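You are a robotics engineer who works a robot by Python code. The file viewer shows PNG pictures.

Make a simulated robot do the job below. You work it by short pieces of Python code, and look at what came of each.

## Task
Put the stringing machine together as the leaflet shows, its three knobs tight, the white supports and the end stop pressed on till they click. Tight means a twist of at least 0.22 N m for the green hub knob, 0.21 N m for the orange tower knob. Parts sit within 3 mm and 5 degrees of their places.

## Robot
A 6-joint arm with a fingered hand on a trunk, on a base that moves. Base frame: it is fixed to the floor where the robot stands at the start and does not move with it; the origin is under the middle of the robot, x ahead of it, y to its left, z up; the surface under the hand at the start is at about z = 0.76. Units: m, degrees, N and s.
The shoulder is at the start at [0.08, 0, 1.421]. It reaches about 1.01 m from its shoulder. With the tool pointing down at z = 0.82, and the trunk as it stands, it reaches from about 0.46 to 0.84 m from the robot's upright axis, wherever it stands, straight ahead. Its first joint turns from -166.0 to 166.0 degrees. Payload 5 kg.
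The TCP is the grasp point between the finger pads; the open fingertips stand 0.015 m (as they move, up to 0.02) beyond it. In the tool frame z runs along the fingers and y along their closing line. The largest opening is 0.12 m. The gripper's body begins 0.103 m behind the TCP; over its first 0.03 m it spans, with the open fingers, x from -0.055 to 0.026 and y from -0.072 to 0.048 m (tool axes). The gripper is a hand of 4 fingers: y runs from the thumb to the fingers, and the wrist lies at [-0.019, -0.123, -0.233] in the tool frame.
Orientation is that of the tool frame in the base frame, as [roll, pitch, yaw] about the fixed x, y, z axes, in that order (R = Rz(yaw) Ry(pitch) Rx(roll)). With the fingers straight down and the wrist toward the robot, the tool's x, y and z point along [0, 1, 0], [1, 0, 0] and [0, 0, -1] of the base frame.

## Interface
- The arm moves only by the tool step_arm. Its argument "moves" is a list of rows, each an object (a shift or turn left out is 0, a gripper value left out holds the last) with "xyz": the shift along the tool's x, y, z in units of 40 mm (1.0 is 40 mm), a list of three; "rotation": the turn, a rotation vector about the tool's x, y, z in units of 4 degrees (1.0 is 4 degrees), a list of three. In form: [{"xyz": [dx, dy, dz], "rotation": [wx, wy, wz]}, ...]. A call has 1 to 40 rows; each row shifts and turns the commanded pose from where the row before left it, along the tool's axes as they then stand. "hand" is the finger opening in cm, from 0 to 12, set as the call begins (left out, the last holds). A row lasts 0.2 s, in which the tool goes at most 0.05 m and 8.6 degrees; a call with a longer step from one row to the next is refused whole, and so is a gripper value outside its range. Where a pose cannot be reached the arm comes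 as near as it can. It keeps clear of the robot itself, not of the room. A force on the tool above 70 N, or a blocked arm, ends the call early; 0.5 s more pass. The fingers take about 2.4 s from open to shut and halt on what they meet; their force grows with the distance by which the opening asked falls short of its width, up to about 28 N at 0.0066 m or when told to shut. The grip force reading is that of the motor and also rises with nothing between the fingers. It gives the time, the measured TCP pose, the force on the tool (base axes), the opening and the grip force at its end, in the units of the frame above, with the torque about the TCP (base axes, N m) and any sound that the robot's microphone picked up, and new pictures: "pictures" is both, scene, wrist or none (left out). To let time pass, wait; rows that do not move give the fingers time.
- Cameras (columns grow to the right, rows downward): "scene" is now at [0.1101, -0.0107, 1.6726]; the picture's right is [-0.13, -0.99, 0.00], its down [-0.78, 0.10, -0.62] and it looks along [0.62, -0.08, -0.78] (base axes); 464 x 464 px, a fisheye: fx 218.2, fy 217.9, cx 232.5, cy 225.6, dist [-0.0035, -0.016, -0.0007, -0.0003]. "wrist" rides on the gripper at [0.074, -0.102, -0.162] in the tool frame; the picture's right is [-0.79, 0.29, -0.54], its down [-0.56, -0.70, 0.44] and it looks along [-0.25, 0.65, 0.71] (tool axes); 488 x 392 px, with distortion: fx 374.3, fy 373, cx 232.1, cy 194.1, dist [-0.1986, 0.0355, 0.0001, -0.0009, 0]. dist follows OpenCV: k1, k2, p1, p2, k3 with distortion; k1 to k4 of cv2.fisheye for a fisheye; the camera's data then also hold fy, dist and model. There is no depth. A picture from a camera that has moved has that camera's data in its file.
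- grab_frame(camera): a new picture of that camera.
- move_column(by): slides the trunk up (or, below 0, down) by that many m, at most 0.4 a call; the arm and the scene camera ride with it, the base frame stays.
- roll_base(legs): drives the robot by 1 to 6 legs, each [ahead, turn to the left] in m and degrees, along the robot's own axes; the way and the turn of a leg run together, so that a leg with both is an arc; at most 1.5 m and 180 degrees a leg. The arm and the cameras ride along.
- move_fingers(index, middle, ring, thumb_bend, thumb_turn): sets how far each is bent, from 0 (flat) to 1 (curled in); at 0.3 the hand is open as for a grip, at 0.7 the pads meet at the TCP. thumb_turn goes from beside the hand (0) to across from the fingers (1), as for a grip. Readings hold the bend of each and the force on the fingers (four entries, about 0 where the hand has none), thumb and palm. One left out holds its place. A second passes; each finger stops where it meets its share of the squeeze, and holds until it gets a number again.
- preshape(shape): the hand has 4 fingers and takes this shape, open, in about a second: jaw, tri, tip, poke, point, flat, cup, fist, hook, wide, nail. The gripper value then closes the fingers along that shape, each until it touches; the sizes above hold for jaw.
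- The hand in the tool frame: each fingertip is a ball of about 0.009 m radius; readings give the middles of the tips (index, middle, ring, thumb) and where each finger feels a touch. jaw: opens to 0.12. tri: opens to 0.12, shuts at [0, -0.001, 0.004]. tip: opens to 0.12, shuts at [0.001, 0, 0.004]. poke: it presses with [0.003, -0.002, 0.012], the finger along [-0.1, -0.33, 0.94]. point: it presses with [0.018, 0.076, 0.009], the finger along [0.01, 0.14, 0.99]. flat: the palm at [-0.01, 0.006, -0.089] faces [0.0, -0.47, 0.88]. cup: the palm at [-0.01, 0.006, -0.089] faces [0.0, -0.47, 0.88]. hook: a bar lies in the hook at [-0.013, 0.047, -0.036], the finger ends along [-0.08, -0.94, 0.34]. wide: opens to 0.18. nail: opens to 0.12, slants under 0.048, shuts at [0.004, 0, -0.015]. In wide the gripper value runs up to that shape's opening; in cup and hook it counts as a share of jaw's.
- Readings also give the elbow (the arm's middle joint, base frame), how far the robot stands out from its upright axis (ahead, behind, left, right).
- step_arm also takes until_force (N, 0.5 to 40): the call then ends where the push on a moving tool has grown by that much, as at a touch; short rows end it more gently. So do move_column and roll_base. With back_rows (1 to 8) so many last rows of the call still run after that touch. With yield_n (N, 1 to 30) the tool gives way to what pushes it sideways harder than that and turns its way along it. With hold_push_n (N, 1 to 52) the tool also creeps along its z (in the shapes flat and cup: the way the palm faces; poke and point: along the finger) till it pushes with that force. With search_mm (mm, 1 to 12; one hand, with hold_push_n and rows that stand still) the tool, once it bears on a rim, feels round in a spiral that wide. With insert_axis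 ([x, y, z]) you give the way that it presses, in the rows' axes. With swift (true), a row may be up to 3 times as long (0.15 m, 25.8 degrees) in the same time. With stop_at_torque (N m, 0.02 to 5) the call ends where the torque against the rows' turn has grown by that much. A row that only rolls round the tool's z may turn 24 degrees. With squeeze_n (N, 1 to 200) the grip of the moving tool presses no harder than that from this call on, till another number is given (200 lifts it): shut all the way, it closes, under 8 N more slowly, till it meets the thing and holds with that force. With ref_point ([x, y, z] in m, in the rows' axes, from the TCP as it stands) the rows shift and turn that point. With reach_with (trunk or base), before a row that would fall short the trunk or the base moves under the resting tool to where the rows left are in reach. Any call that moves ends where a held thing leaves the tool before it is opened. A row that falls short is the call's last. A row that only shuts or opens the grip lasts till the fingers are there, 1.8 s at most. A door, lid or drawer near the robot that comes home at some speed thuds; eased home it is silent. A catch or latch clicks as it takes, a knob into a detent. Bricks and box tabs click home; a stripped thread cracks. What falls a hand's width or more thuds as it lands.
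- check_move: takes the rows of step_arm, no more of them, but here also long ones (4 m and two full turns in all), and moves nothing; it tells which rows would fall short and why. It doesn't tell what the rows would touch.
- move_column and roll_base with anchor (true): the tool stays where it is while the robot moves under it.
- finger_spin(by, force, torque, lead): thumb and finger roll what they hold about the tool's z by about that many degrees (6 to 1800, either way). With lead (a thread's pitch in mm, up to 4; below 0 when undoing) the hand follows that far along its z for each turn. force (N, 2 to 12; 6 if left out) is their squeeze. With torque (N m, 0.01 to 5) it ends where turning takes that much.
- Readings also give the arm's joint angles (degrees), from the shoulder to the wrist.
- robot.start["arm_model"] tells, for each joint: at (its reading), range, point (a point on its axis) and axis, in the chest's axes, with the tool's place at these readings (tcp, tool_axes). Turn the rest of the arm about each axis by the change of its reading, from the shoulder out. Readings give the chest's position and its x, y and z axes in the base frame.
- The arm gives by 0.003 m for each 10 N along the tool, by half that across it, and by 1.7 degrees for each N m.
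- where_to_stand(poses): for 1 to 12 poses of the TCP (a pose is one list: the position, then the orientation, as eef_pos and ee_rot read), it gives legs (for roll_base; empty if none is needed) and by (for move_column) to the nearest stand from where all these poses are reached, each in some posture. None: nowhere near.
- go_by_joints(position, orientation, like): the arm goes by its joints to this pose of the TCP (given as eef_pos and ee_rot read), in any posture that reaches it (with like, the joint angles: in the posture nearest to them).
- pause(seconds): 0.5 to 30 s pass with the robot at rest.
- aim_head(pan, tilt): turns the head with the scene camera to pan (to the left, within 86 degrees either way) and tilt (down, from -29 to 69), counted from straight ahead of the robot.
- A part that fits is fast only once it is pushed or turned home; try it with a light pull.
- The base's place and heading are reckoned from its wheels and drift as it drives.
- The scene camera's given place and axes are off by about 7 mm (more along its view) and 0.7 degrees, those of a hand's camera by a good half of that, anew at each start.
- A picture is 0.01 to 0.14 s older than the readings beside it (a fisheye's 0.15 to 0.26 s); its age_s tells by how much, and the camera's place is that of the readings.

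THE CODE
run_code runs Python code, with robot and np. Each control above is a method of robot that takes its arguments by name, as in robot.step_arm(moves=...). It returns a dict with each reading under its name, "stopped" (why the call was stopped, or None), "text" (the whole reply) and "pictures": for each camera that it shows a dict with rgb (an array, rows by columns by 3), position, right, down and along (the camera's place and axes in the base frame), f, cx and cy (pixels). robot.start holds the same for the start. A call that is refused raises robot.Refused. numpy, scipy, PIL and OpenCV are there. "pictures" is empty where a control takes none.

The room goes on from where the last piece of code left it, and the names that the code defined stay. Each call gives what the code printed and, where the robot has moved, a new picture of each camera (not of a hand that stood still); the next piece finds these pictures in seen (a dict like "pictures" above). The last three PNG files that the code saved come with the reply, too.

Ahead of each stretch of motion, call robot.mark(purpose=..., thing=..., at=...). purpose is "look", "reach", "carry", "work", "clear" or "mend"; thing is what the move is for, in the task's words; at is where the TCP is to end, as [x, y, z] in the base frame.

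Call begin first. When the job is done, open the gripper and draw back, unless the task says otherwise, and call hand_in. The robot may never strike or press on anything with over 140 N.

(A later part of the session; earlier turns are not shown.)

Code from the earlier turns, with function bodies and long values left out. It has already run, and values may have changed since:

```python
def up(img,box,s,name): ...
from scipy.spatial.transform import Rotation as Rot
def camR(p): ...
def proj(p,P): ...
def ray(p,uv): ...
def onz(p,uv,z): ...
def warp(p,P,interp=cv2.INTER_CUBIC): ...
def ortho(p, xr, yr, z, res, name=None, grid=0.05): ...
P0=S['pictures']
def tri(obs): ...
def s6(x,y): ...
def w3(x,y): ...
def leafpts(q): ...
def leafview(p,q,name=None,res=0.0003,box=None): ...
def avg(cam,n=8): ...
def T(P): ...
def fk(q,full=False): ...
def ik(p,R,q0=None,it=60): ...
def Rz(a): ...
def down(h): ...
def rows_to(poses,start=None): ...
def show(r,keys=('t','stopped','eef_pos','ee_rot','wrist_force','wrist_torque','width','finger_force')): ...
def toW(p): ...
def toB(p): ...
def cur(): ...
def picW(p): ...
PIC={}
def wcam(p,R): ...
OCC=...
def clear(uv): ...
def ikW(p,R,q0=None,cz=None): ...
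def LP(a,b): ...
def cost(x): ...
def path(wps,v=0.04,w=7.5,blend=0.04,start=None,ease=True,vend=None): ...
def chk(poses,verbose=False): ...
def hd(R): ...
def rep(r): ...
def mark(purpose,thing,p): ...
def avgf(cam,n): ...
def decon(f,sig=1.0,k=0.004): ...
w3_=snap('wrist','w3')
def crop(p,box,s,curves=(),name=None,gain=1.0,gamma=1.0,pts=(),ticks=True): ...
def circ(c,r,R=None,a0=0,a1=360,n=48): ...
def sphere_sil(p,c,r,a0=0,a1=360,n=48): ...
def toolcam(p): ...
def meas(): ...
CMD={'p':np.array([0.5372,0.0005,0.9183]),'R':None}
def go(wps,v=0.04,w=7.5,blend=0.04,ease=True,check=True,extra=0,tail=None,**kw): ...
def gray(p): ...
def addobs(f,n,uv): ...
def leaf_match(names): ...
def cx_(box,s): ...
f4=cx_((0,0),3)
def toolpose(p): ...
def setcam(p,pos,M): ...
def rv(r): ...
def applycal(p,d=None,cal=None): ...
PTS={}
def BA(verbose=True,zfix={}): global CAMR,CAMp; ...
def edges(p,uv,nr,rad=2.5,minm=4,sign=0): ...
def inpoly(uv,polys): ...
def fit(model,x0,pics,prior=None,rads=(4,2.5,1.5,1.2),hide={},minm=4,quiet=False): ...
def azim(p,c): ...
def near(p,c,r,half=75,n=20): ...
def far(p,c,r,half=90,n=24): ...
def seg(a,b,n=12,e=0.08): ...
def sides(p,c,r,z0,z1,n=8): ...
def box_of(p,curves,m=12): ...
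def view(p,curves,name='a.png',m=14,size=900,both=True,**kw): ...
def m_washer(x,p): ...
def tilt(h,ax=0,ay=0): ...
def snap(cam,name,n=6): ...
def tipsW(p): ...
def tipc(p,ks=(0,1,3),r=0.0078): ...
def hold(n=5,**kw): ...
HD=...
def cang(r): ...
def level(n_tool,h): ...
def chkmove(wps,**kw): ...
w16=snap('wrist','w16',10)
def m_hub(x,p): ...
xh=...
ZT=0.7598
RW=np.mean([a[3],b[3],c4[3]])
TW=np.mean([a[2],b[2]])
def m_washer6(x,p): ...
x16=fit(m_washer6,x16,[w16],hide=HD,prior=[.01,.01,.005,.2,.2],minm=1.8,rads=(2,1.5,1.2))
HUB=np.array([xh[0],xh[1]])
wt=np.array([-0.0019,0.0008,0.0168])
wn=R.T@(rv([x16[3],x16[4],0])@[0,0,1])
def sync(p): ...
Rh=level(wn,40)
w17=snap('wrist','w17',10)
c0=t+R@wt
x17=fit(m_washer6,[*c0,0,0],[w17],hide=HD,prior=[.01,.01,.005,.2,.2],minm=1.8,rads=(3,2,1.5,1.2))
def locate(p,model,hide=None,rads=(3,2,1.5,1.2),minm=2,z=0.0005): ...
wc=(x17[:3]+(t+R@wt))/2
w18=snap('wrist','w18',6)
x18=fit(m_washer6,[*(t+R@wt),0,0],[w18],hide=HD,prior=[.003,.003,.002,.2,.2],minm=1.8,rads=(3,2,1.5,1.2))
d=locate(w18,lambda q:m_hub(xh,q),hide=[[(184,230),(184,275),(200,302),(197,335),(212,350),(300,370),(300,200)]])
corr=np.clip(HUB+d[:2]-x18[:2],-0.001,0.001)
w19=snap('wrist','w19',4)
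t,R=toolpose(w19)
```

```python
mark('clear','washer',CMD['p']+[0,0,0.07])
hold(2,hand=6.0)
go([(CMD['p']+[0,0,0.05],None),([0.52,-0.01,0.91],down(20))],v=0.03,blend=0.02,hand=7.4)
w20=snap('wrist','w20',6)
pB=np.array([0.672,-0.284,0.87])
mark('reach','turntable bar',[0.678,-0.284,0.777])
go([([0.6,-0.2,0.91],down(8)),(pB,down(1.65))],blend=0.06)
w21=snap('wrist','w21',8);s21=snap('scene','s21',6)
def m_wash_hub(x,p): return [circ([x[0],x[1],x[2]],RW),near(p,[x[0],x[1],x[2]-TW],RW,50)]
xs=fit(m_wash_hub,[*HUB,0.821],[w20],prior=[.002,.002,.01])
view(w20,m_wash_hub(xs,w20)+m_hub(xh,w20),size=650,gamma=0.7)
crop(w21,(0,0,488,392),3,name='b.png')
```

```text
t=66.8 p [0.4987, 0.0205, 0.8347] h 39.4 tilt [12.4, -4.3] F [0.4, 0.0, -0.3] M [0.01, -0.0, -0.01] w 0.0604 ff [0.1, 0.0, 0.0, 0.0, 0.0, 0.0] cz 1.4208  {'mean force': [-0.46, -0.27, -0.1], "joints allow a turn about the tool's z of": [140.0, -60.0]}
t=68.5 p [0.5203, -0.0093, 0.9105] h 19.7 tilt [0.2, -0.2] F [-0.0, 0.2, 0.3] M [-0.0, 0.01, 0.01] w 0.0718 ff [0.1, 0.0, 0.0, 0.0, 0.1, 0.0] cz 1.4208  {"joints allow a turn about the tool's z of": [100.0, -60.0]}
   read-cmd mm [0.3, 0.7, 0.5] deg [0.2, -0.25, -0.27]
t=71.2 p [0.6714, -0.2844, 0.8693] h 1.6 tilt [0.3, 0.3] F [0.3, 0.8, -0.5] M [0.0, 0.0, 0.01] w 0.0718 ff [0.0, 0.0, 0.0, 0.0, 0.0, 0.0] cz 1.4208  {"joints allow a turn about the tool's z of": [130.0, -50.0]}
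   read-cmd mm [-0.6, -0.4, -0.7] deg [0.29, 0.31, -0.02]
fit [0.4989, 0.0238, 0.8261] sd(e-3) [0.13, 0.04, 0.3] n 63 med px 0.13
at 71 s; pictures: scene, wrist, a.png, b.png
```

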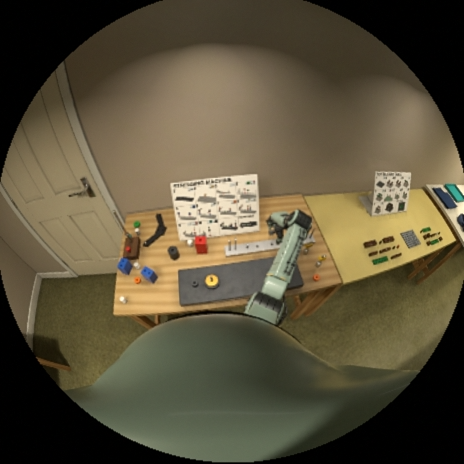

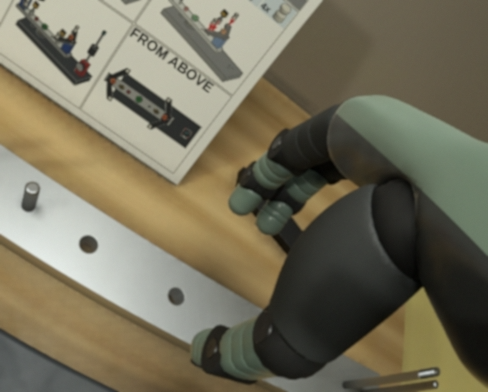

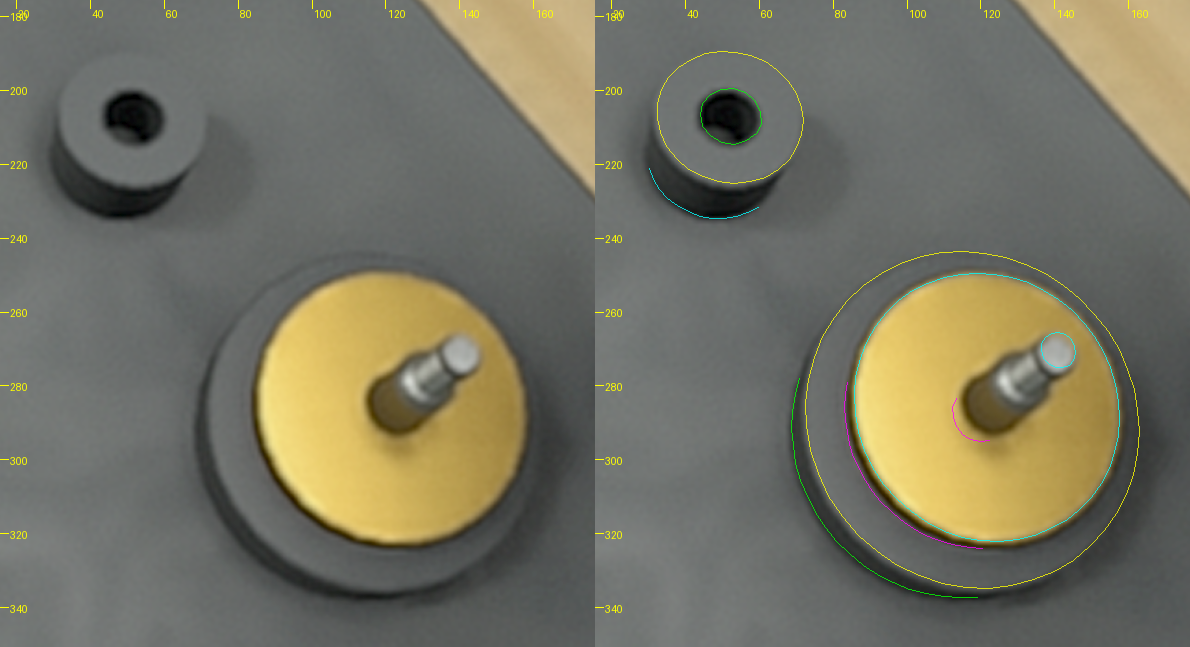

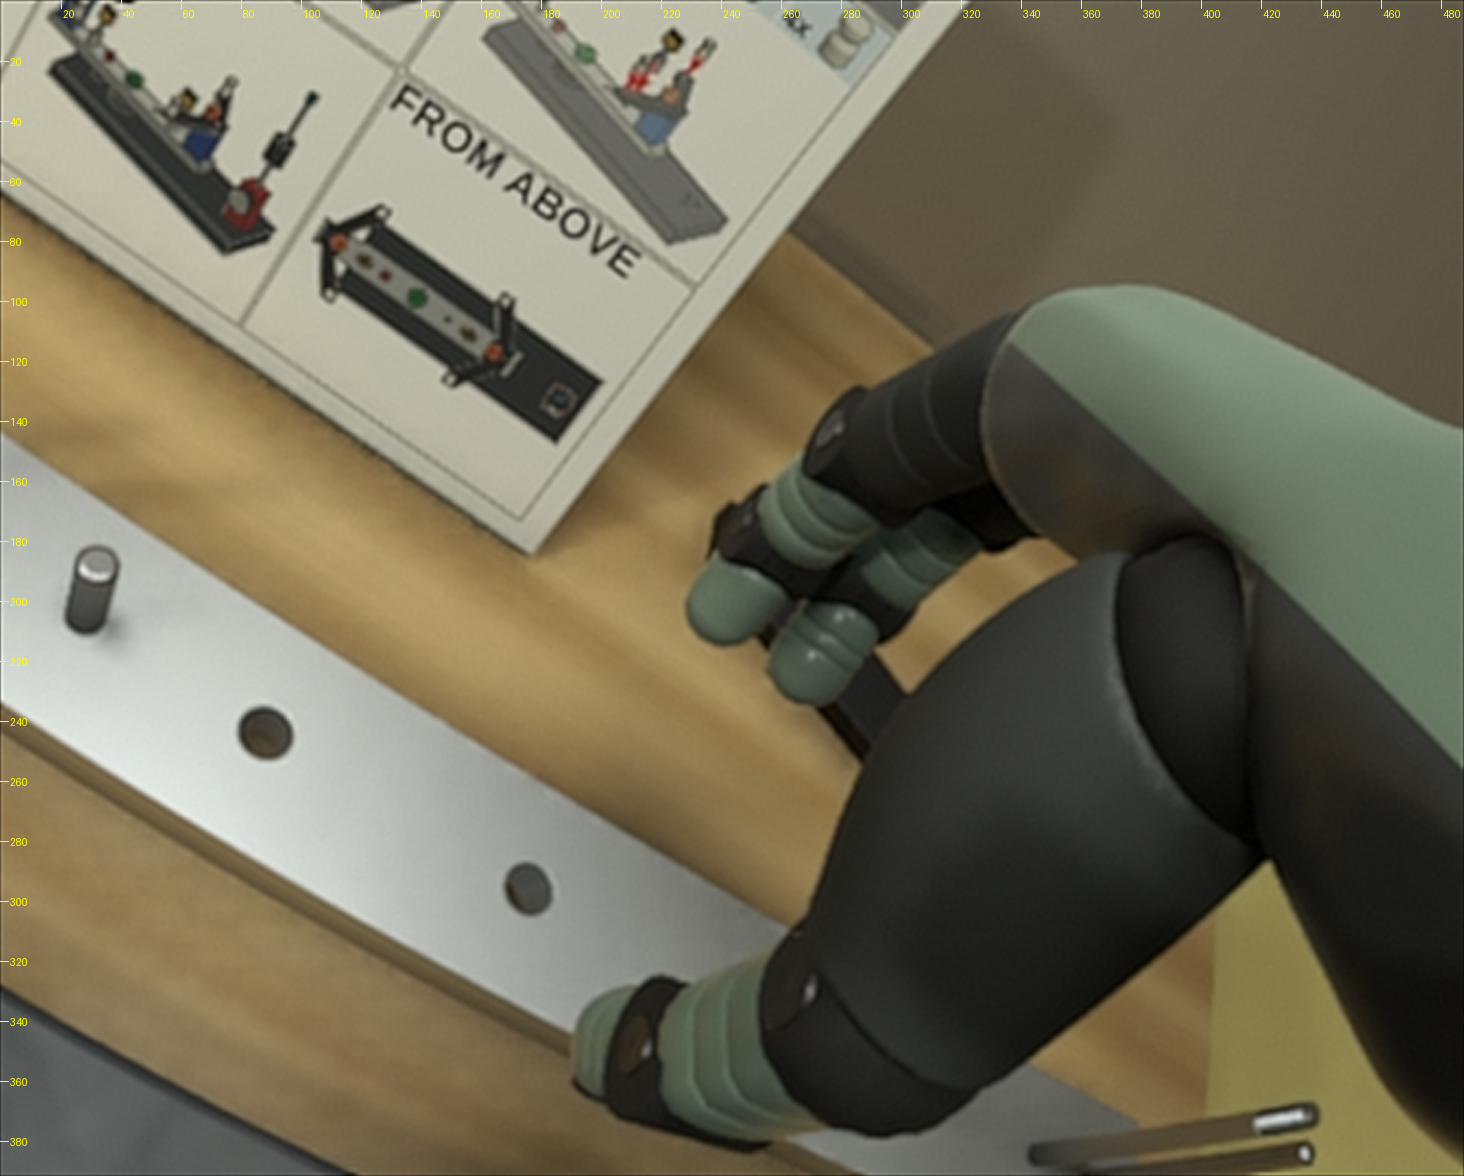

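```python
d=locate(w20,lambda q:[c_ for i,c_ in enumerate(m_hub(xh,q)) if i!=3])
xs=fit(lambda x,p:[circ(np.r_[HUB+d[:2],x[0]],x[1])],[0.821,RW],[w20],prior=[.01,.001]);print('washer top over disc',xs[0]-xh[2]-d[2])
def barpt(x,a,b=0,z=0):
    # a along the bar (+ = left), b across (+ = away), z over the bottom
    return np.array([x[0],x[1],x[2]])+Rz(np.degrees(x[3]))@np.array([b,a,z])
BAR=dict(w=0.026,t=0.0195,L=0.236,lock=0.075,post=0.125,pin_i=0.185,pin_o=0.212)
def m_bar(x,p):
    w,t,lock,rc,rl,post,hp=x[4:11];B=lambda *a:barpt(x,*a)
    return [seg(B(-0.2,w,t),B(0.22,w,t),60),seg(B(-0.2,-w,t),B(0.22,-w,t),60),seg(B(-0.2,-w,0),B(0.22,-w,0),60),circ(B(0,0,t),rc,n=24),circ(B(lock,0,t),rl,n=24),circ(B(post,0,t+hp),0.0042,n=16),near(p,B(post,0,t),0.0042,60,8)]
HAND_OPEN=[(187,392),(187,335),(205,322),(250,310),(268,298),(280,250),(254,232),(226,212),(226,190),(238,165),(270,135),(335,100),(360,92),(395,97),(488,145),(488,392)]
for n in('w21','w2','w1','w3'):HD[n]=[HAND_OPEN,OCC.tolist()]
addobs('lockL','w21',f4(265,733));addobs('barC','w21',f4(528,888));addobs('postL','w21',f4(96,563))
BA(False,zfix={'towAnrb':(ZT,0.0007),'redNRb':(ZT,0.0007)});print(PTS['lockL'],PTS['barC'],PTS['postL'])
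xb=fit(m_bar,[*PTS['barC'][:2],ZT,0.029,0.026,0.0195,0.075,0.0062,0.006,0.125,0.022],[w21,PIC['w2'],PIC['w1']],hide=HD,prior=[.01,.01,.0005,.05,.003,.003,.003,.001,.001,.003,.005],rads=(3,2,1.5,1.2))
crop(w21,(0,130,400,392),3.6,m_bar(xb,w21),name='a.png')
```

```text
fit [-0.0007, 0.0, -0.0001] sd(e-3) [0.08, 0.05, 0.21] n 125 med px 0.13
fit [0.8225, 0.0262] sd(e-3) [0.11, 0.04] n 48 med px 0.13
washer top over disc 0.00937722650155669
wrist dp [ 4.  -3.2 -1.4] +- [0.8 0.9 0.7] dr [0.38 0.11 0.4 ] +- [0.14 0.11 0.11] scene [ 1.1 -1.9  1.3] [-0.25  0.13  0.1 ] tips [[0.3, -0.6], [-1.0, -1.1], [0.3, 0.8], [-0.0, -0.5]]
[ 0.67492663 -0.21012017  0.77882237] [ 0.67683637 -0.28412727  0.78103729] [ 0.6732975  -0.16007694  0.80597287]
fit [0.6777, -0.2851, 0.7594, 0.0341, 0.0279, 0.0192, 0.075, 0.0066, 0.0065, 0.1247, 0.0285] sd(e-3) [0.07, 0.09, 0.24, 0.39, 0.03, 0.21, 0.1, 0.05, 0.04, 0.13, 0.18] n 282 med px 0.07
at 71 s; pictures: a.png
```

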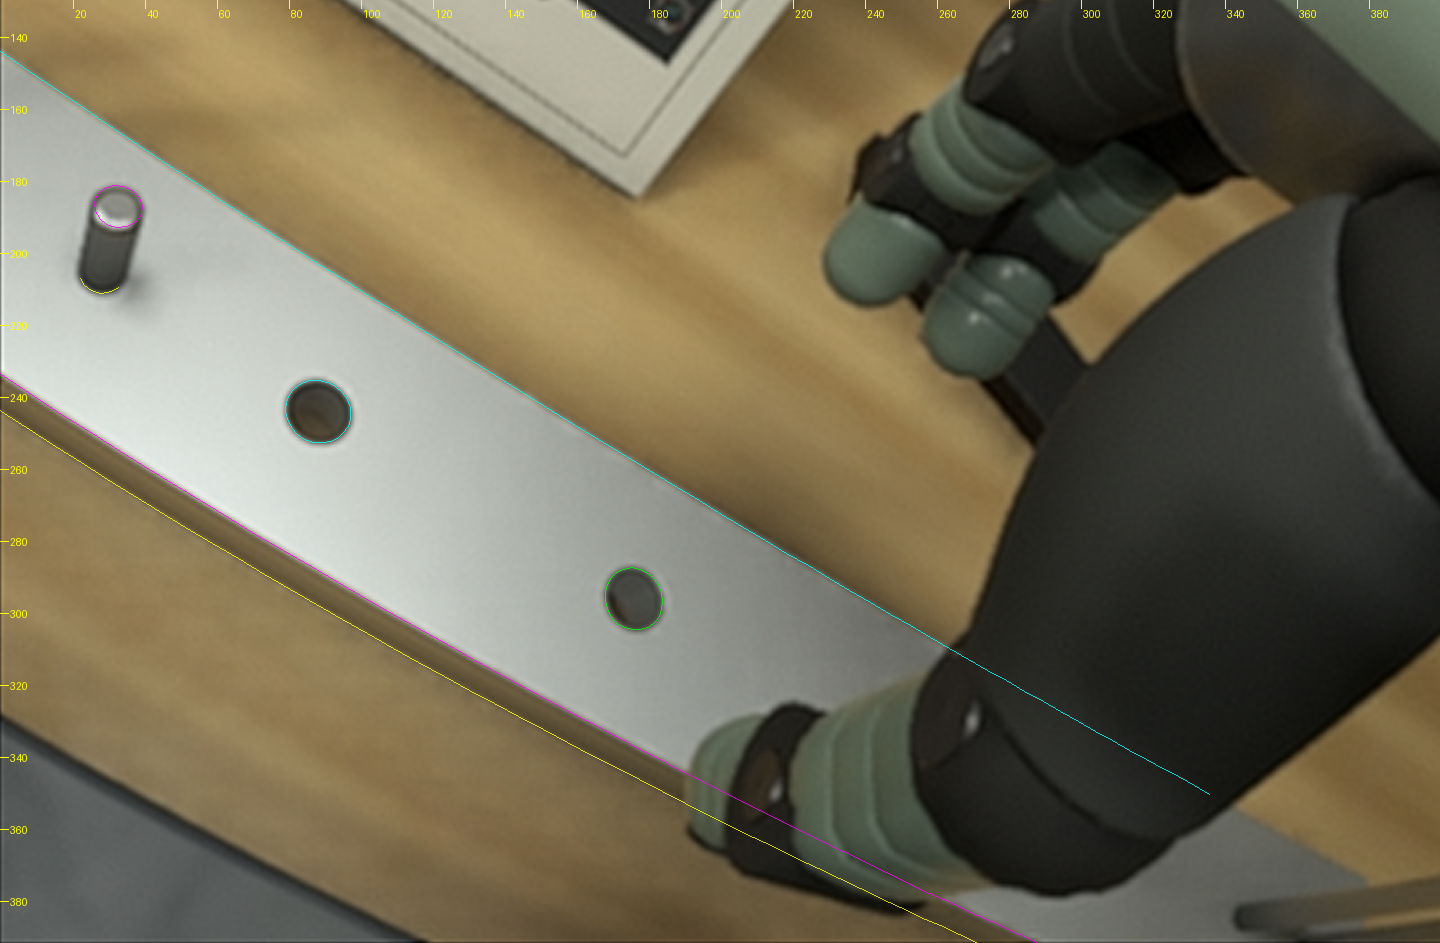

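```python
sync(w21)
Rb=down(np.degrees(xb[3]))
pG=np.array([xb[0],xb[1],0.7768])
go([(pG+[0,0,0.03],Rb),(pG,Rb)],v=0.02,blend=0.01)
r=hold(3,hand=0,squeeze_n=200);print(r['fingertips'],r['finger_force'])
w22=snap('wrist','w22',6)
mark('carry','turntable bar',[*HUB,0.838])
r=go([(CMD['p']+[0,0,0.015],None)],v=0.005,extra=3);print(r['fingertips'],r['finger_force'])
w23=snap('wrist','w23',6)
```

```text
t=72.9 p [0.6792, -0.2863, 0.7752] h 2.0 tilt [-0.2, -0.1] F [-0.1, -0.6, -0.5] M [0.01, -0.0, 0.0] w 0.0718 ff [0.1, 0.1, 0.0, 0.0, 0.0, 0.0] cz 1.4208  {"joints allow a turn about the tool's z of": [100.0, -30.0]}
   read-cmd mm [1.5, -1.2, -1.6] deg [-0.2, -0.11, 0.08]
t=75.1 p [0.6785, -0.2857, 0.7769] h 2.0 tilt [-0.3, -0.0] F [0.5, -0.1, -0.5] M [-0.01, 0.05, 0.0] w 0.0467 ff [14.2, 12.9, 0.0, 0.1, 26.8, 0.0] cz 1.4208  {'mean force': [0.2, 0.01, 0.13], 'touch': [[0.0112, 0.0256, 0.0045], [-0.012, 0.0264, 0.004], None, [-0.0003, -0.0303, 0.0036]], "joints allow a turn about the tool's z of": [100.0, -30.0]}
[[0.0107, 0.0314, 0.005], [-0.0124, 0.0322, 0.0048], [-0.0335, -0.0066, -0.075], [0.0001, -0.0359, 0.0031]] 27.9
t=77.4 p [0.6799, -0.2867, 0.7921] h 2.0 tilt [-0.3, -0.1] F [-0.3, -0.5, -16.1] M [0.02, -0.01, 0.01] w 0.0453 ff [13.2, 12.1, 0.1, 0.1, 25.4, 0.0] cz 1.4213  {'mean force': [0.02, 0.0, -15.1], 'touch': [[0.0111, 0.0259, 0.0055], [-0.0123, 0.0262, 0.0058], None, [0.0003, -0.03, 0.0047]], "joints allow a turn about the tool's z of": [110.0, -30.0]}
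   read-cmd mm [1.8, -1.2, 0.8] deg [-0.24, -0.08, 0.05]
[[0.0107, 0.0314, 0.005], [-0.0117, 0.0315, 0.0055], [-0.0333, -0.0045, -0.0782], [-0.0004, -0.0375, 0.0037]] 27.6
at 77 s; pictures: scene, wrist
```

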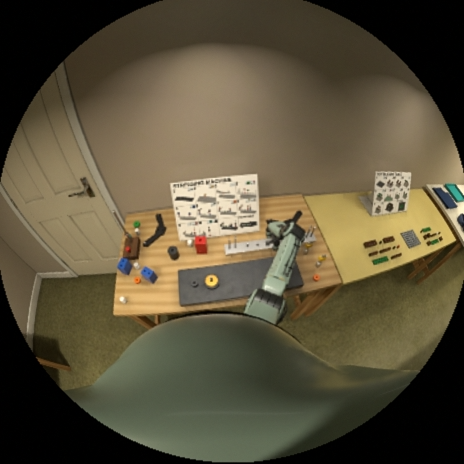

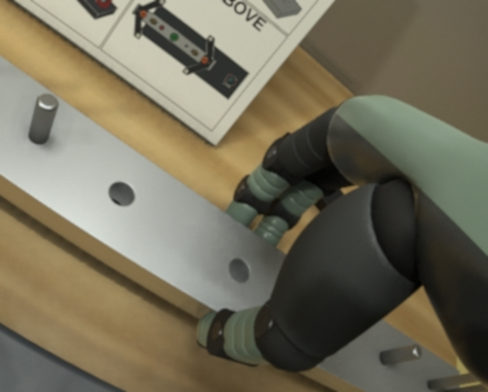

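```python
def pose6(x): return np.array(x[:3]),rv([x[3],x[4],0])@Rz(np.degrees(x[5]))
def m_bar6(x,p):
    w,t,lock,rc,rl,post,hp=xb[4:11];o,R=pose6(x);B=lambda a,b=0,z=0:o+R@[b,a,z]
    return [seg(B(-0.2,w,t),B(0.22,w,t),80),seg(B(-0.2,-w,t),B(0.22,-w,t),80),seg(B(-0.2,-w,0),B(0.22,-w,0),80),circ(B(0,0,t),rc,R,n=24),circ(B(lock,0,t),rl,R,n=24),circ(B(post,0,t+hp),0.0042,R,n=16),circ(B(-post,0,t+hp),0.0042,R,n=16),near(p,B(post,0,t),0.0042,60,8),near(p,B(-post,0,t),0.0042,60,8)]
HBAR=[[(194,392),(194,320),(210,306),(262,300),(280,250),(254,240),(222,216),(224,190),(238,165),(270,135),(335,100),(360,92),(395,97),(488,145),(488,385),(460,370),(420,290),(350,340),(310,372),(260,372),(240,392)]]
def intool(p,o,R):
    t,Rt=toolpose(p);d=p.get('d',np.zeros(6));t=t+d[:3];Rt=rv(d[3:])@Rt
    return Rt.T@(o-t),Rt.T@R
def inworld(p,o,R):
    t,Rt=toolpose(p);d=p.get('d',np.zeros(6));t=t+d[:3];Rt=rv(d[3:])@Rt
    return t+Rt@o,Rt@R
def x6(o,R):
    yaw=np.arctan2(R[1,0],R[0,0]);r=Rot.from_matrix(R@Rz(-np.degrees(yaw))).as_rotvec();return np.r_[o,r[:2],yaw+r[2]]
for p,z in((w22,ZT),(w23,ZT+0.013)):
    HD[p['name']]=HBAR
    x=fit(m_bar6,[xb[0],xb[1],z,0,0,xb[3]],[p],hide=HD,prior=[.005,.005,.005,.05,.1,.05],minm=2.5)
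    o,R=intool(p,*pose6(x));print(o.round(4),np.degrees(x[3:]).round(2))
bar_t=(o,R)
crop(w23,(0,40,488,392),3,m_bar6(x,w23),name='a.png')
```

```text
fit [0.6766, -0.2854, 0.7591, 0.0009, -0.0035, 0.0317] sd(e-3) [0.07, 0.04, 0.08, 0.82, 1.44, 0.63] n 207 med px 0.19
[ 0.0002 -0.0016  0.0173] [ 0.05 -0.2   1.82]
fit [0.6774, -0.2859, 0.7741, -0.0034, -0.0016, 0.0301] sd(e-3) [0.07, 0.05, 0.09, 0.9, 1.67, 0.65] n 204 med px 0.21
[ 0.0002 -0.0021  0.0181] [-0.19 -0.09  1.72]
at 77 s; pictures: a.png
```

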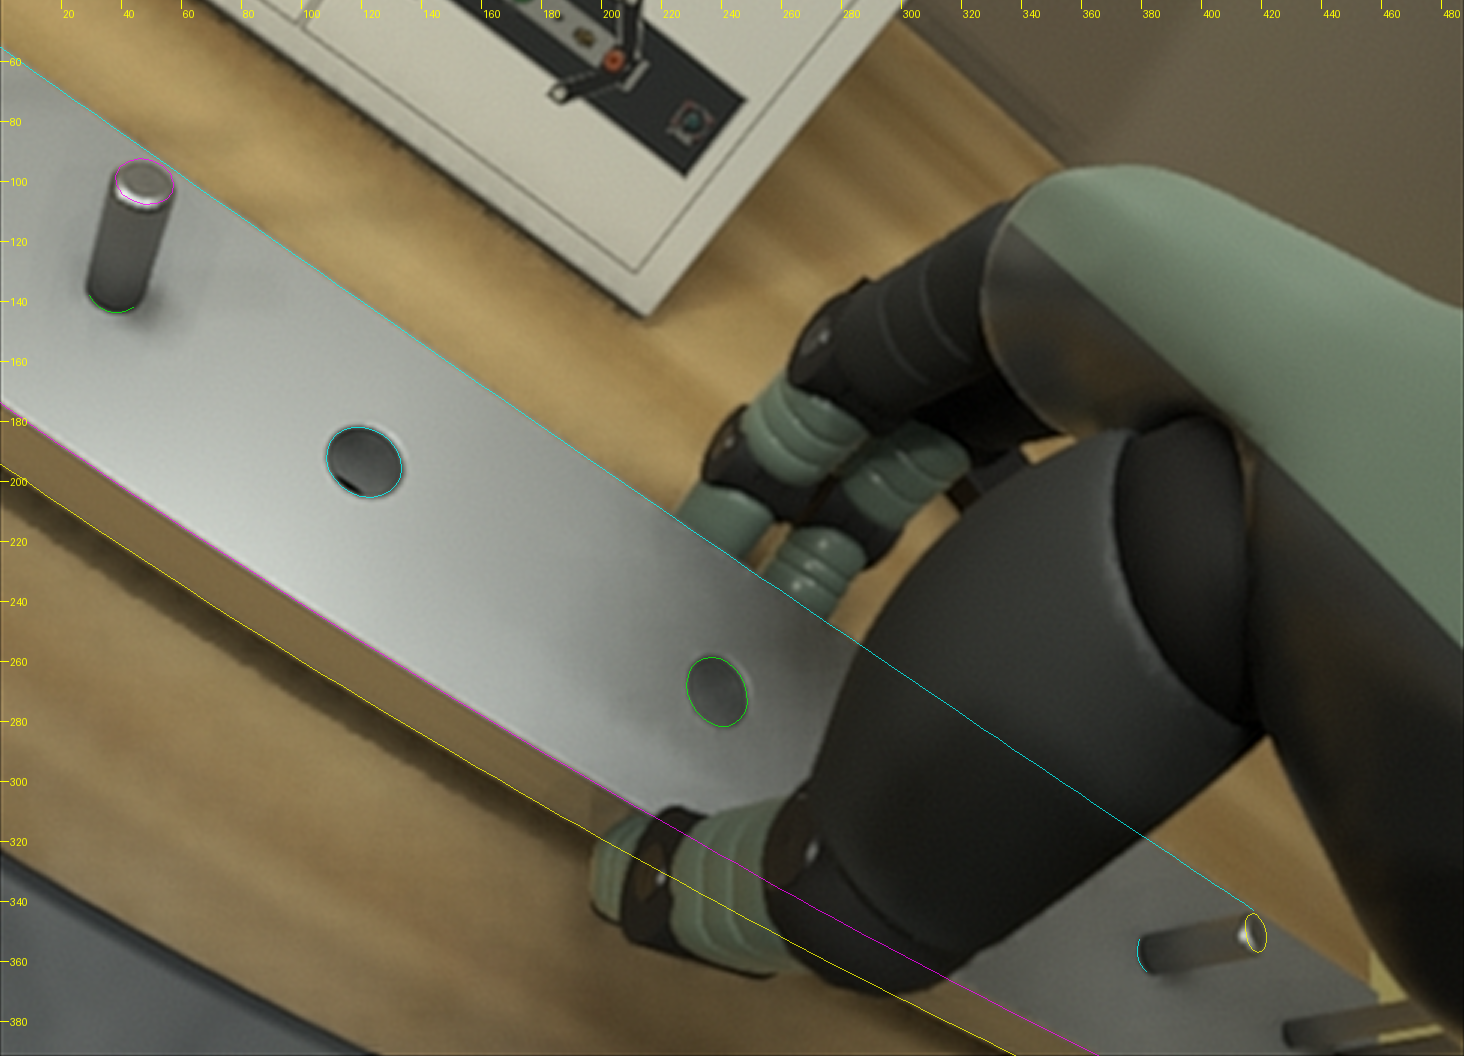

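```python
YAW=np.degrees(np.arctan2(-(xh[8]-xh[0]),xh[9]-xh[1]));print(YAW)
def toolfor(rel,o,R):
    """tool pose that puts a held part (pose rel in the tool) at o,R"""
    Rt=R@rel[1].T;return np.asarray(o)-Rt@rel[0],Rt
T1=toolfor(bar_t,[*HUB,0.868],Rz(YAW))
r=go([(CMD['p']+[-0.004,0.002,0.105],None),(T1[0]+[0,0,0.022],T1[1]),T1],v=0.025,blend=0.03,extra=2);print(r['fingertips'])
w24=snap('wrist','w24',8);HD['w24']=HBAR
x=fit(m_bar6,x6(*inworld(w24,*bar_t)),[w24],hide=HD,prior=[.005,.005,.005,.05,.1,.05],minm=2.5)
print(intool(w24,*pose6(x))[0].round(4),np.degrees(x[3:]).round(2))
crop(w24,(0,0,488,392),3,m_hub(xh,w24),name='a.png',gamma=0.8)
```

```text
1.7553496642693416
t=82.5 p [0.5023, 0.0238, 0.8857] h 2.0 tilt [-0.3, -0.1] F [-0.3, -0.1, -15.3] M [0.0, -0.04, 0.0] w 0.0442 ff [12.9, 12.4, 0.0, 0.0, 25.4, 0.1] cz 1.4217  {'mean force': [0.41, 0.01, -15.25], 'touch': [[0.0118, 0.0259, 0.0046], [-0.0127, 0.0258, 0.0048], None, [-0.0007, -0.0301, 0.0036]], "joints allow a turn about the tool's z of": [80.0, -90.0]}
   read-cmd mm [-0.8, 0.2, -0.4] deg [-0.29, -0.13, -0.02]
[[0.0107, 0.0314, 0.005], [-0.0117, 0.0315, 0.0055], [-0.0333, -0.0045, -0.0782], [-0.0014, -0.0369, 0.0039]]
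fit [0.5013, 0.0236, 0.8658, -0.0131, -0.0117, 0.0411] sd(e-3) [0.06, 0.04, 0.08, 0.83, 1.39, 0.59] n 201 med px 0.15
[-0.0003 -0.0018  0.0193] [-0.75 -0.67  2.35]
at 83 s; pictures: scene, wrist, a.png
```

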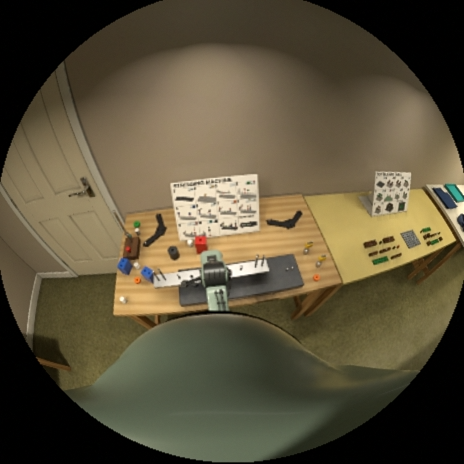

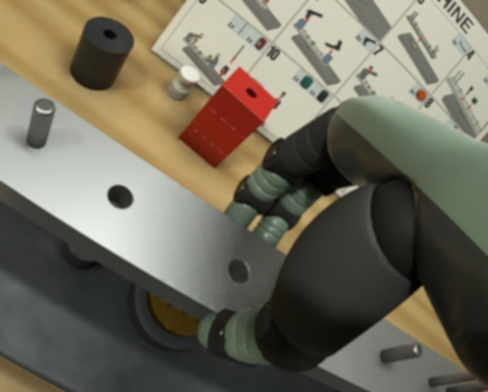

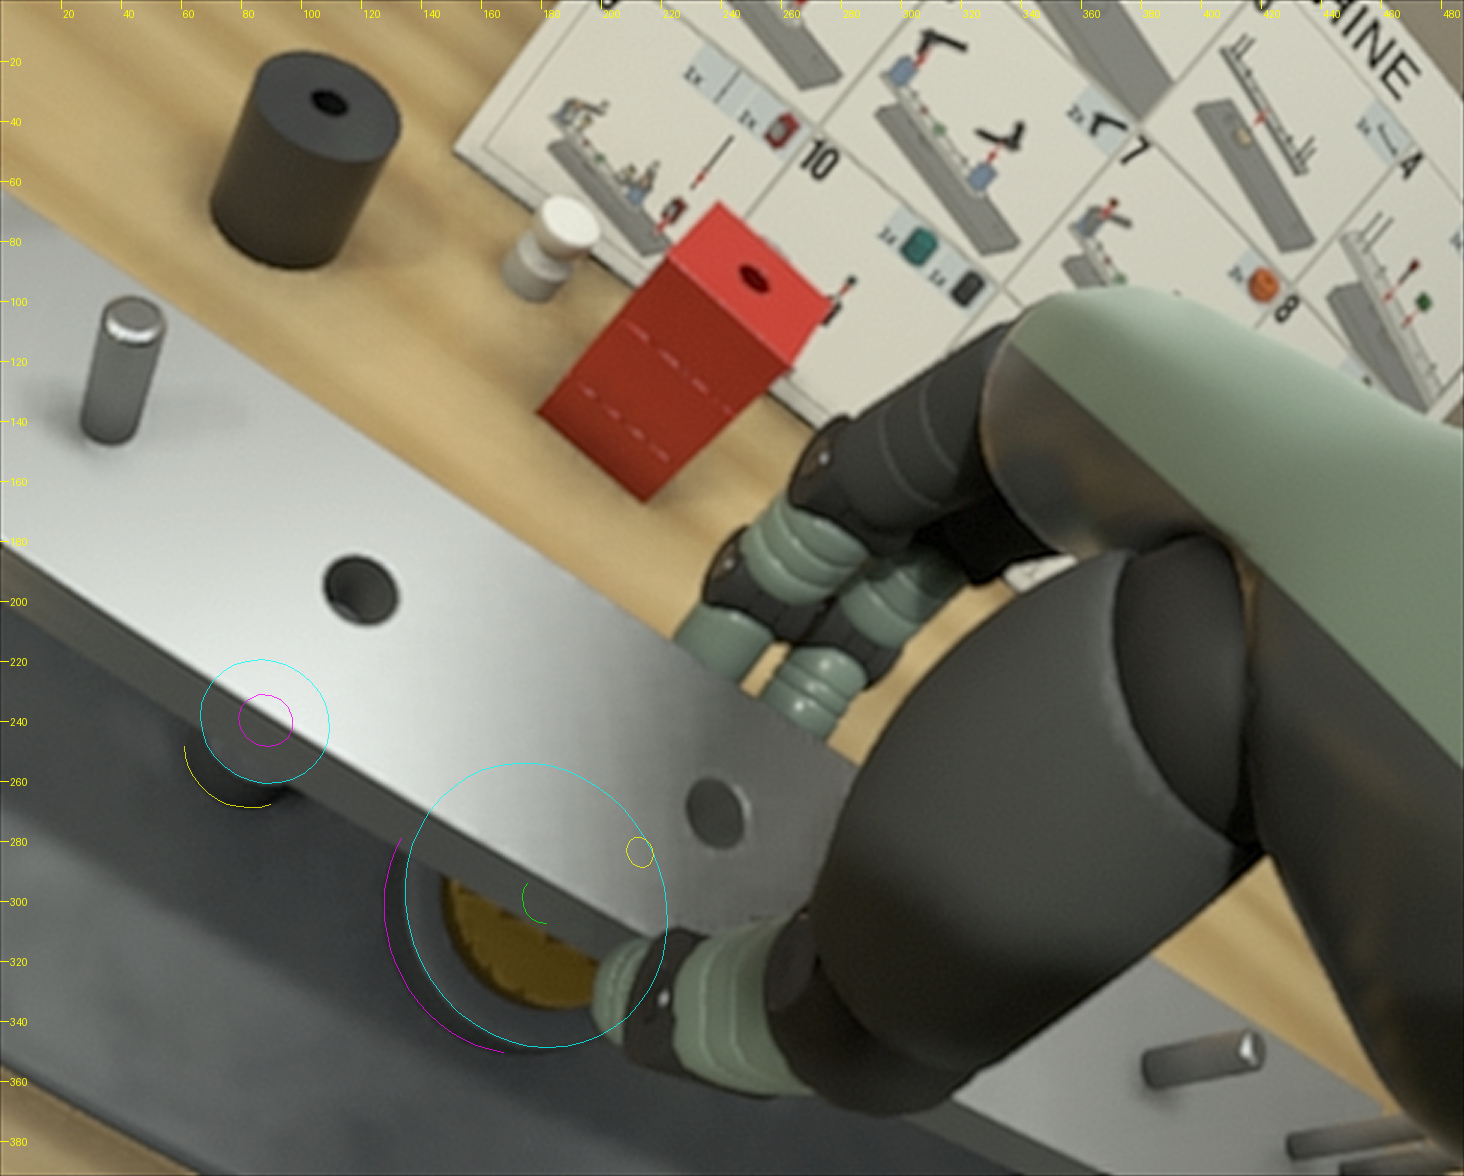

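```python
def m_plate(x,p):
    B=lambda a,b:np.array([HUB[0],HUB[1],x[0]])+Rz(np.degrees(x[1]))@[b,a,0]
    return [seg(B(x[3],x[2]),B(-0.15,x[2]),80,0.01),seg(B(x[3],x[2]),B(x[3],-x[4]),40),seg(B(x[3],-x[4]),B(-0.15,-x[4]),80,0.01)]
HW_=[[(183,392),(183,230),(216,200),(238,165),(270,135),(335,100),(360,92),(395,97),(488,145),(488,392)]]
for n in('w16','w17','w18'):HD[n+'p']=HW_
xp=fit(m_plate,[0.7985,0.03,0.084,0.149,0.084],[w16,w17,w20,w3_],hide={'w16':HW_,'w17':HW_,'w20':[HAND_OPEN],'w3':[HAND_OPEN]},prior=[.002,.03,.003,.003,.003],minm=3);print(np.degrees(xp[1]))
hid=[[(0,0),(0,200),(190,320),(192,392),(488,392),(488,0)]]
d=locate(w24,lambda q:[m_hub(xh,q)[i] for i in(0,1,6)]+m_plate(xp,q)[2:]+[circ([*HUB,0.8215],RW)],hide=hid,minm=1.5)
crop(w17,(0,130,300,392),4,m_plate(xp,w17),name='a.png',gamma=0.8)
```

```text
fit [0.7953, 0.0324, 0.0852, 0.1503, 0.0833] sd(e-3) [0.17, 0.39, 0.11, 0.13, 0.06] n 337 med px 0.17
1.8561683582507824
fit [-0.0003, 0.0002, -0.0] sd(e-3) [0.11, 0.13, 0.33] n 65 med px 0.09
at 83 s; pictures: a.png
```

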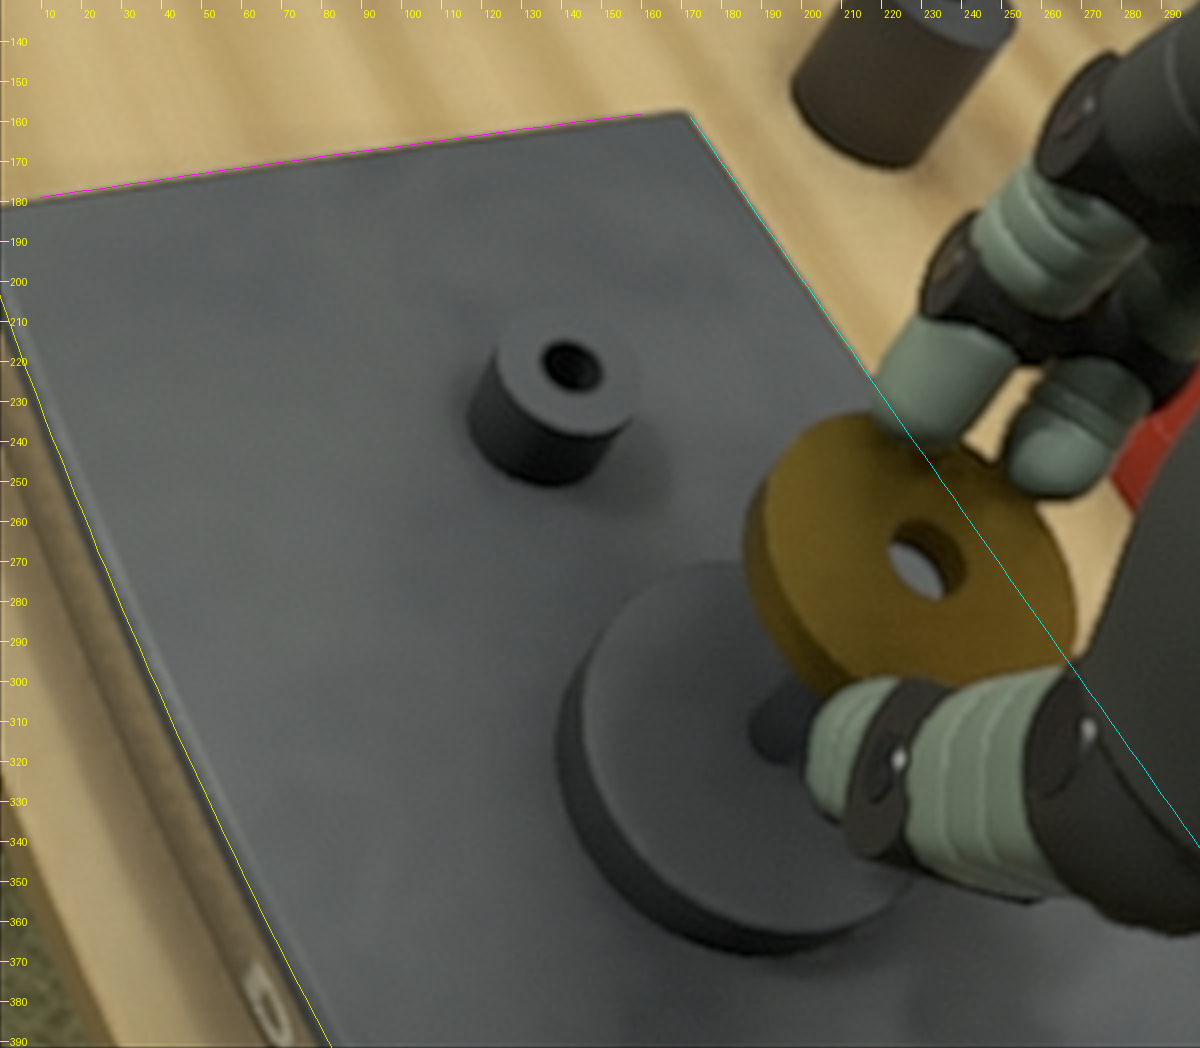

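```python
YAW=1.8
def moved(now,tgt):
    """commanded tool pose after the rigid move that takes a held part from now to tgt"""
    D=tgt[1]@now[1].T;return np.asarray(tgt[0])+D@(CMD['p']-now[0]),D@CMD['R']
now=pose6(x);tg=HUB+d[:2]
A=moved(now,([*tg,0.861],Rz(YAW)))
go([A],v=0.003,w=0.6,ease=False)
r=go([(CMD['p']+[0,0,-0.046],None)],v=0.004,ease=False,until_force=8)
w25=snap('wrist','w25',8);HD['w25']=HBAR
x=fit(m_bar6,x6(*inworld(w25,*intool(w24,*now))),[w25],hide=HD,prior=[.005,.005,.005,.05,.1,.05],minm=2.5)
print(intool(w25,*pose6(x))[0].round(4),np.degrees(x[3:]).round(2))
```

```text
t=83.4 p [0.5038, 0.0239, 0.8823] h 1.5 tilt [0.7, 0.4] F [-0.1, -0.6, -16.4] M [0.02, 0.0, -0.07] w 0.0442 ff [13.1, 12.4, 0.0, 0.1, 25.4, 0.0] cz 1.4217  {'touch': [[0.011, 0.0261, 0.0045], [-0.0122, 0.026, 0.0053], None, [-0.0011, -0.0302, 0.0043]], "joints allow a turn about the tool's z of": [80.0, -90.0]}
   read-cmd mm [1.0, 0.4, 1.0] deg [-0.06, -0.27, 0.04]
t=86.5 p [0.5029, 0.024, 0.8427] h 1.5 tilt [0.6, 0.4] F [1.3, -0.3, -13.5] M [-0.02, -0.09, -0.01] w 0.0442 ff [13.2, 12.6, 0.0, 0.1, 25.1, 0.1] cz 1.4216 STOP:stopped in row 12: the force on the tool changed by as much as was asked; the commanded pose now lies on the row's line, as far along as the tool got {'touch': [[0.0126, 0.0258, 0.005], [-0.0122, 0.0259, 0.0049], None, [-0.0002, -0.0302, 0.0039]], "joints allow a turn about the tool's z of": [90.0, -100.0], 'stopped in row 12': "the force on the tool changed by as much as was asked; the commanded pose now lies on the row's line, as far along as the tool got"}
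fit [0.501, 0.024, 0.8234, 0.0024, -0.0075, 0.0314] sd(e-3) [0.06, 0.04, 0.08, 0.8, 1.31, 0.57] n 201 med px 0.19
[ 0.0002 -0.0018  0.0192] [ 0.14 -0.43  1.8 ]
at 86 s; pictures: scene, wrist
```

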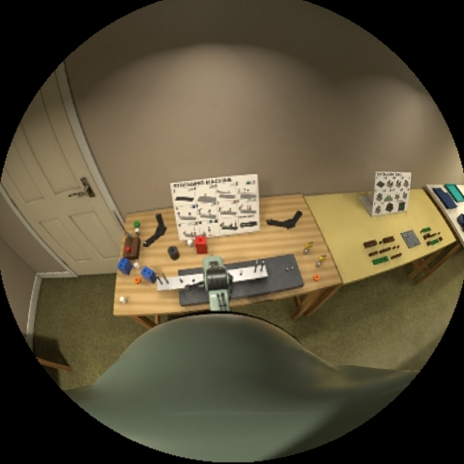

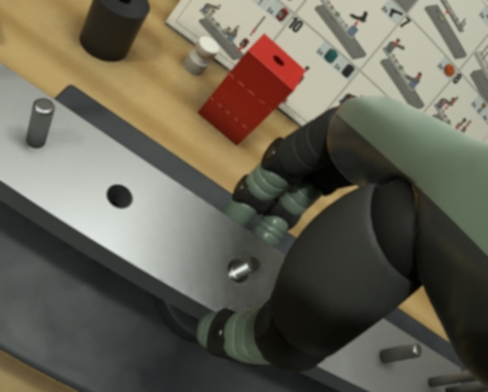

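```python
mark('carry','turntable bar',CMD['p']+[0,0,-0.005])
r=go([(CMD['p']+[0,0,-0.005],None)],v=0.0017,ease=False,extra=3)
w26=snap('wrist','w26',8);HD['w26']=HBAR
x=fit(m_bar6,x,[w26],hide=HD,prior=[.005,.005,.005,.05,.1,.05],minm=2.5)
print(intool(w26,*pose6(x))[0].round(4),np.degrees(x[3:]).round(2))
d=locate(w26,lambda q:m_plate(xp,q),hide=[[(0,50),(60,85),(58,100),(235,212),(300,260),(488,260),(488,392),(190,392),(190,320),(0,200)],[(230,0),(230,260),(488,260),(488,0)]])
```

```text
t=87.7 p [0.504, 0.0244, 0.8422] h 1.5 tilt [0.6, 0.2] F [2.2, -0.7, 0.0] M [-0.02, -0.07, 0.0] w 0.0443 ff [13.9, 13.4, 0.1, 0.0, 25.3, 0.1] cz 1.4218  {'mean force': [1.16, -0.82, -1.28], 'touch': [[0.0119, 0.0271, 0.0045], [-0.0117, 0.0258, 0.0051], None, [0.0001, -0.0299, 0.0044]], "joints allow a turn about the tool's z of": [90.0, -100.0]}
   read-cmd mm [1.1, 0.5, 4.5] deg [0.01, -0.2, -0.0]
fit [0.5015, 0.0244, 0.8219, 0.0027, -0.0084, 0.0321] sd(e-3) [0.06, 0.04, 0.08, 0.83, 1.32, 0.6] n 200 med px 0.18
[ 0.0001 -0.0017  0.0186] [ 0.15 -0.48  1.84]
fit [-0.0017, -0.0004, 0.0019] sd(e-3) [0.06, 0.22, 0.09] n 50 med px 0.06
at 88 s; pictures: scene, wrist
```

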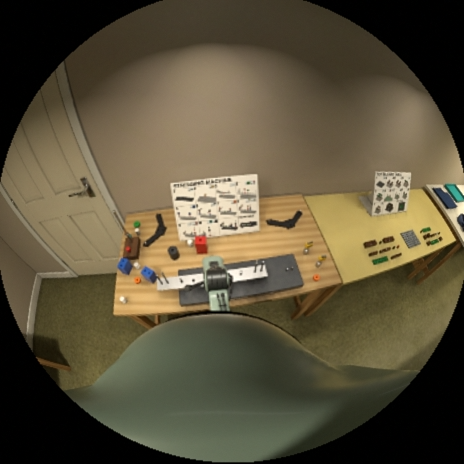

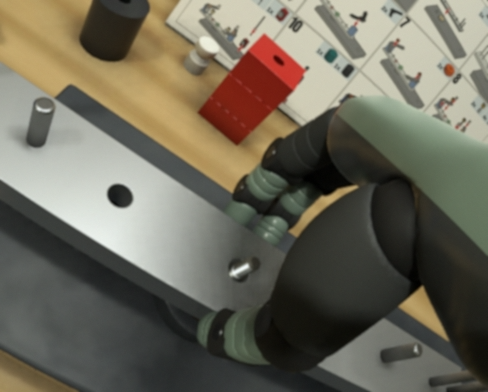

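```python
mark('clear','turntable bar',[0.51,0.05,0.92])
hold(2,hand=7.0)
r=go([(CMD['p']+[0,0,0.04],None),([0.515,0.04,0.925],down(5))],v=0.03,blend=0.02)
w27=snap('wrist','w27',8);s27=snap('scene','s27',6)
HD['w27']=[HAND_OPEN]
x=fit(m_bar6,x,[w27],hide=HD,prior=[.005,.005,.005,.05,.1,.05],minm=2.5);print(np.degrees(x[3:]).round(2));xbar=x
sc0=picW(P0['scene'])
print('left foot',onz(sc0,s6(322,892),0),onz(PIC['w13'],(12,357),0),onz(PIC['w12'],(22,333),0))
crop(PIC['w17'],(110,0,310,130),7,name='a.png',gamma=0.8)
crop(PIC['w13'],(270,0,420,120),8,name='b.png',gamma=0.8)
crop(PIC['w12'],(280,0,440,120),8,name='c.png',gamma=0.8)
```

```text
t=91.2 p [0.5018, 0.0234, 0.8407] h 1.5 tilt [0.6, 0.4] F [0.3, 0.5, 0.4] M [0.0, -0.01, -0.02] w 0.0713 ff [0.1, 0.0, 0.1, 0.0, 0.0, 0.0] cz 1.4218  {'mean force': [0.19, -0.42, -1.91], "joints allow a turn about the tool's z of": [90.0, -100.0]}
t=92.9 p [0.514, 0.0378, 0.9212] h 4.9 tilt [-0.2, -0.1] F [0.7, -0.1, 0.7] M [-0.01, -0.0, -0.03] w 0.0713 ff [0.0, 0.1, 0.1, 0.1, 0.0, 0.1] cz 1.4218  {"joints allow a turn about the tool's z of": [70.0, -80.0]}
   read-cmd mm [-1.0, -2.2, -3.8] deg [-0.19, -0.12, -0.07]
fit [0.4995, 0.0243, 0.8243, 0.0067, 0.0004, 0.0353] sd(e-3) [0.09, 0.08, 0.2, 3.04, 1.86, 1.32] n 175 med px 0.12
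[0.38 0.02 2.02]
left foot [0.42786785 0.45097122 0.        ] [0.42060715 0.43865639 0.        ] [0.42254017 0.43962845 0.        ]
at 93 s; pictures: scene, wrist, a.png, b.png, c.png
```

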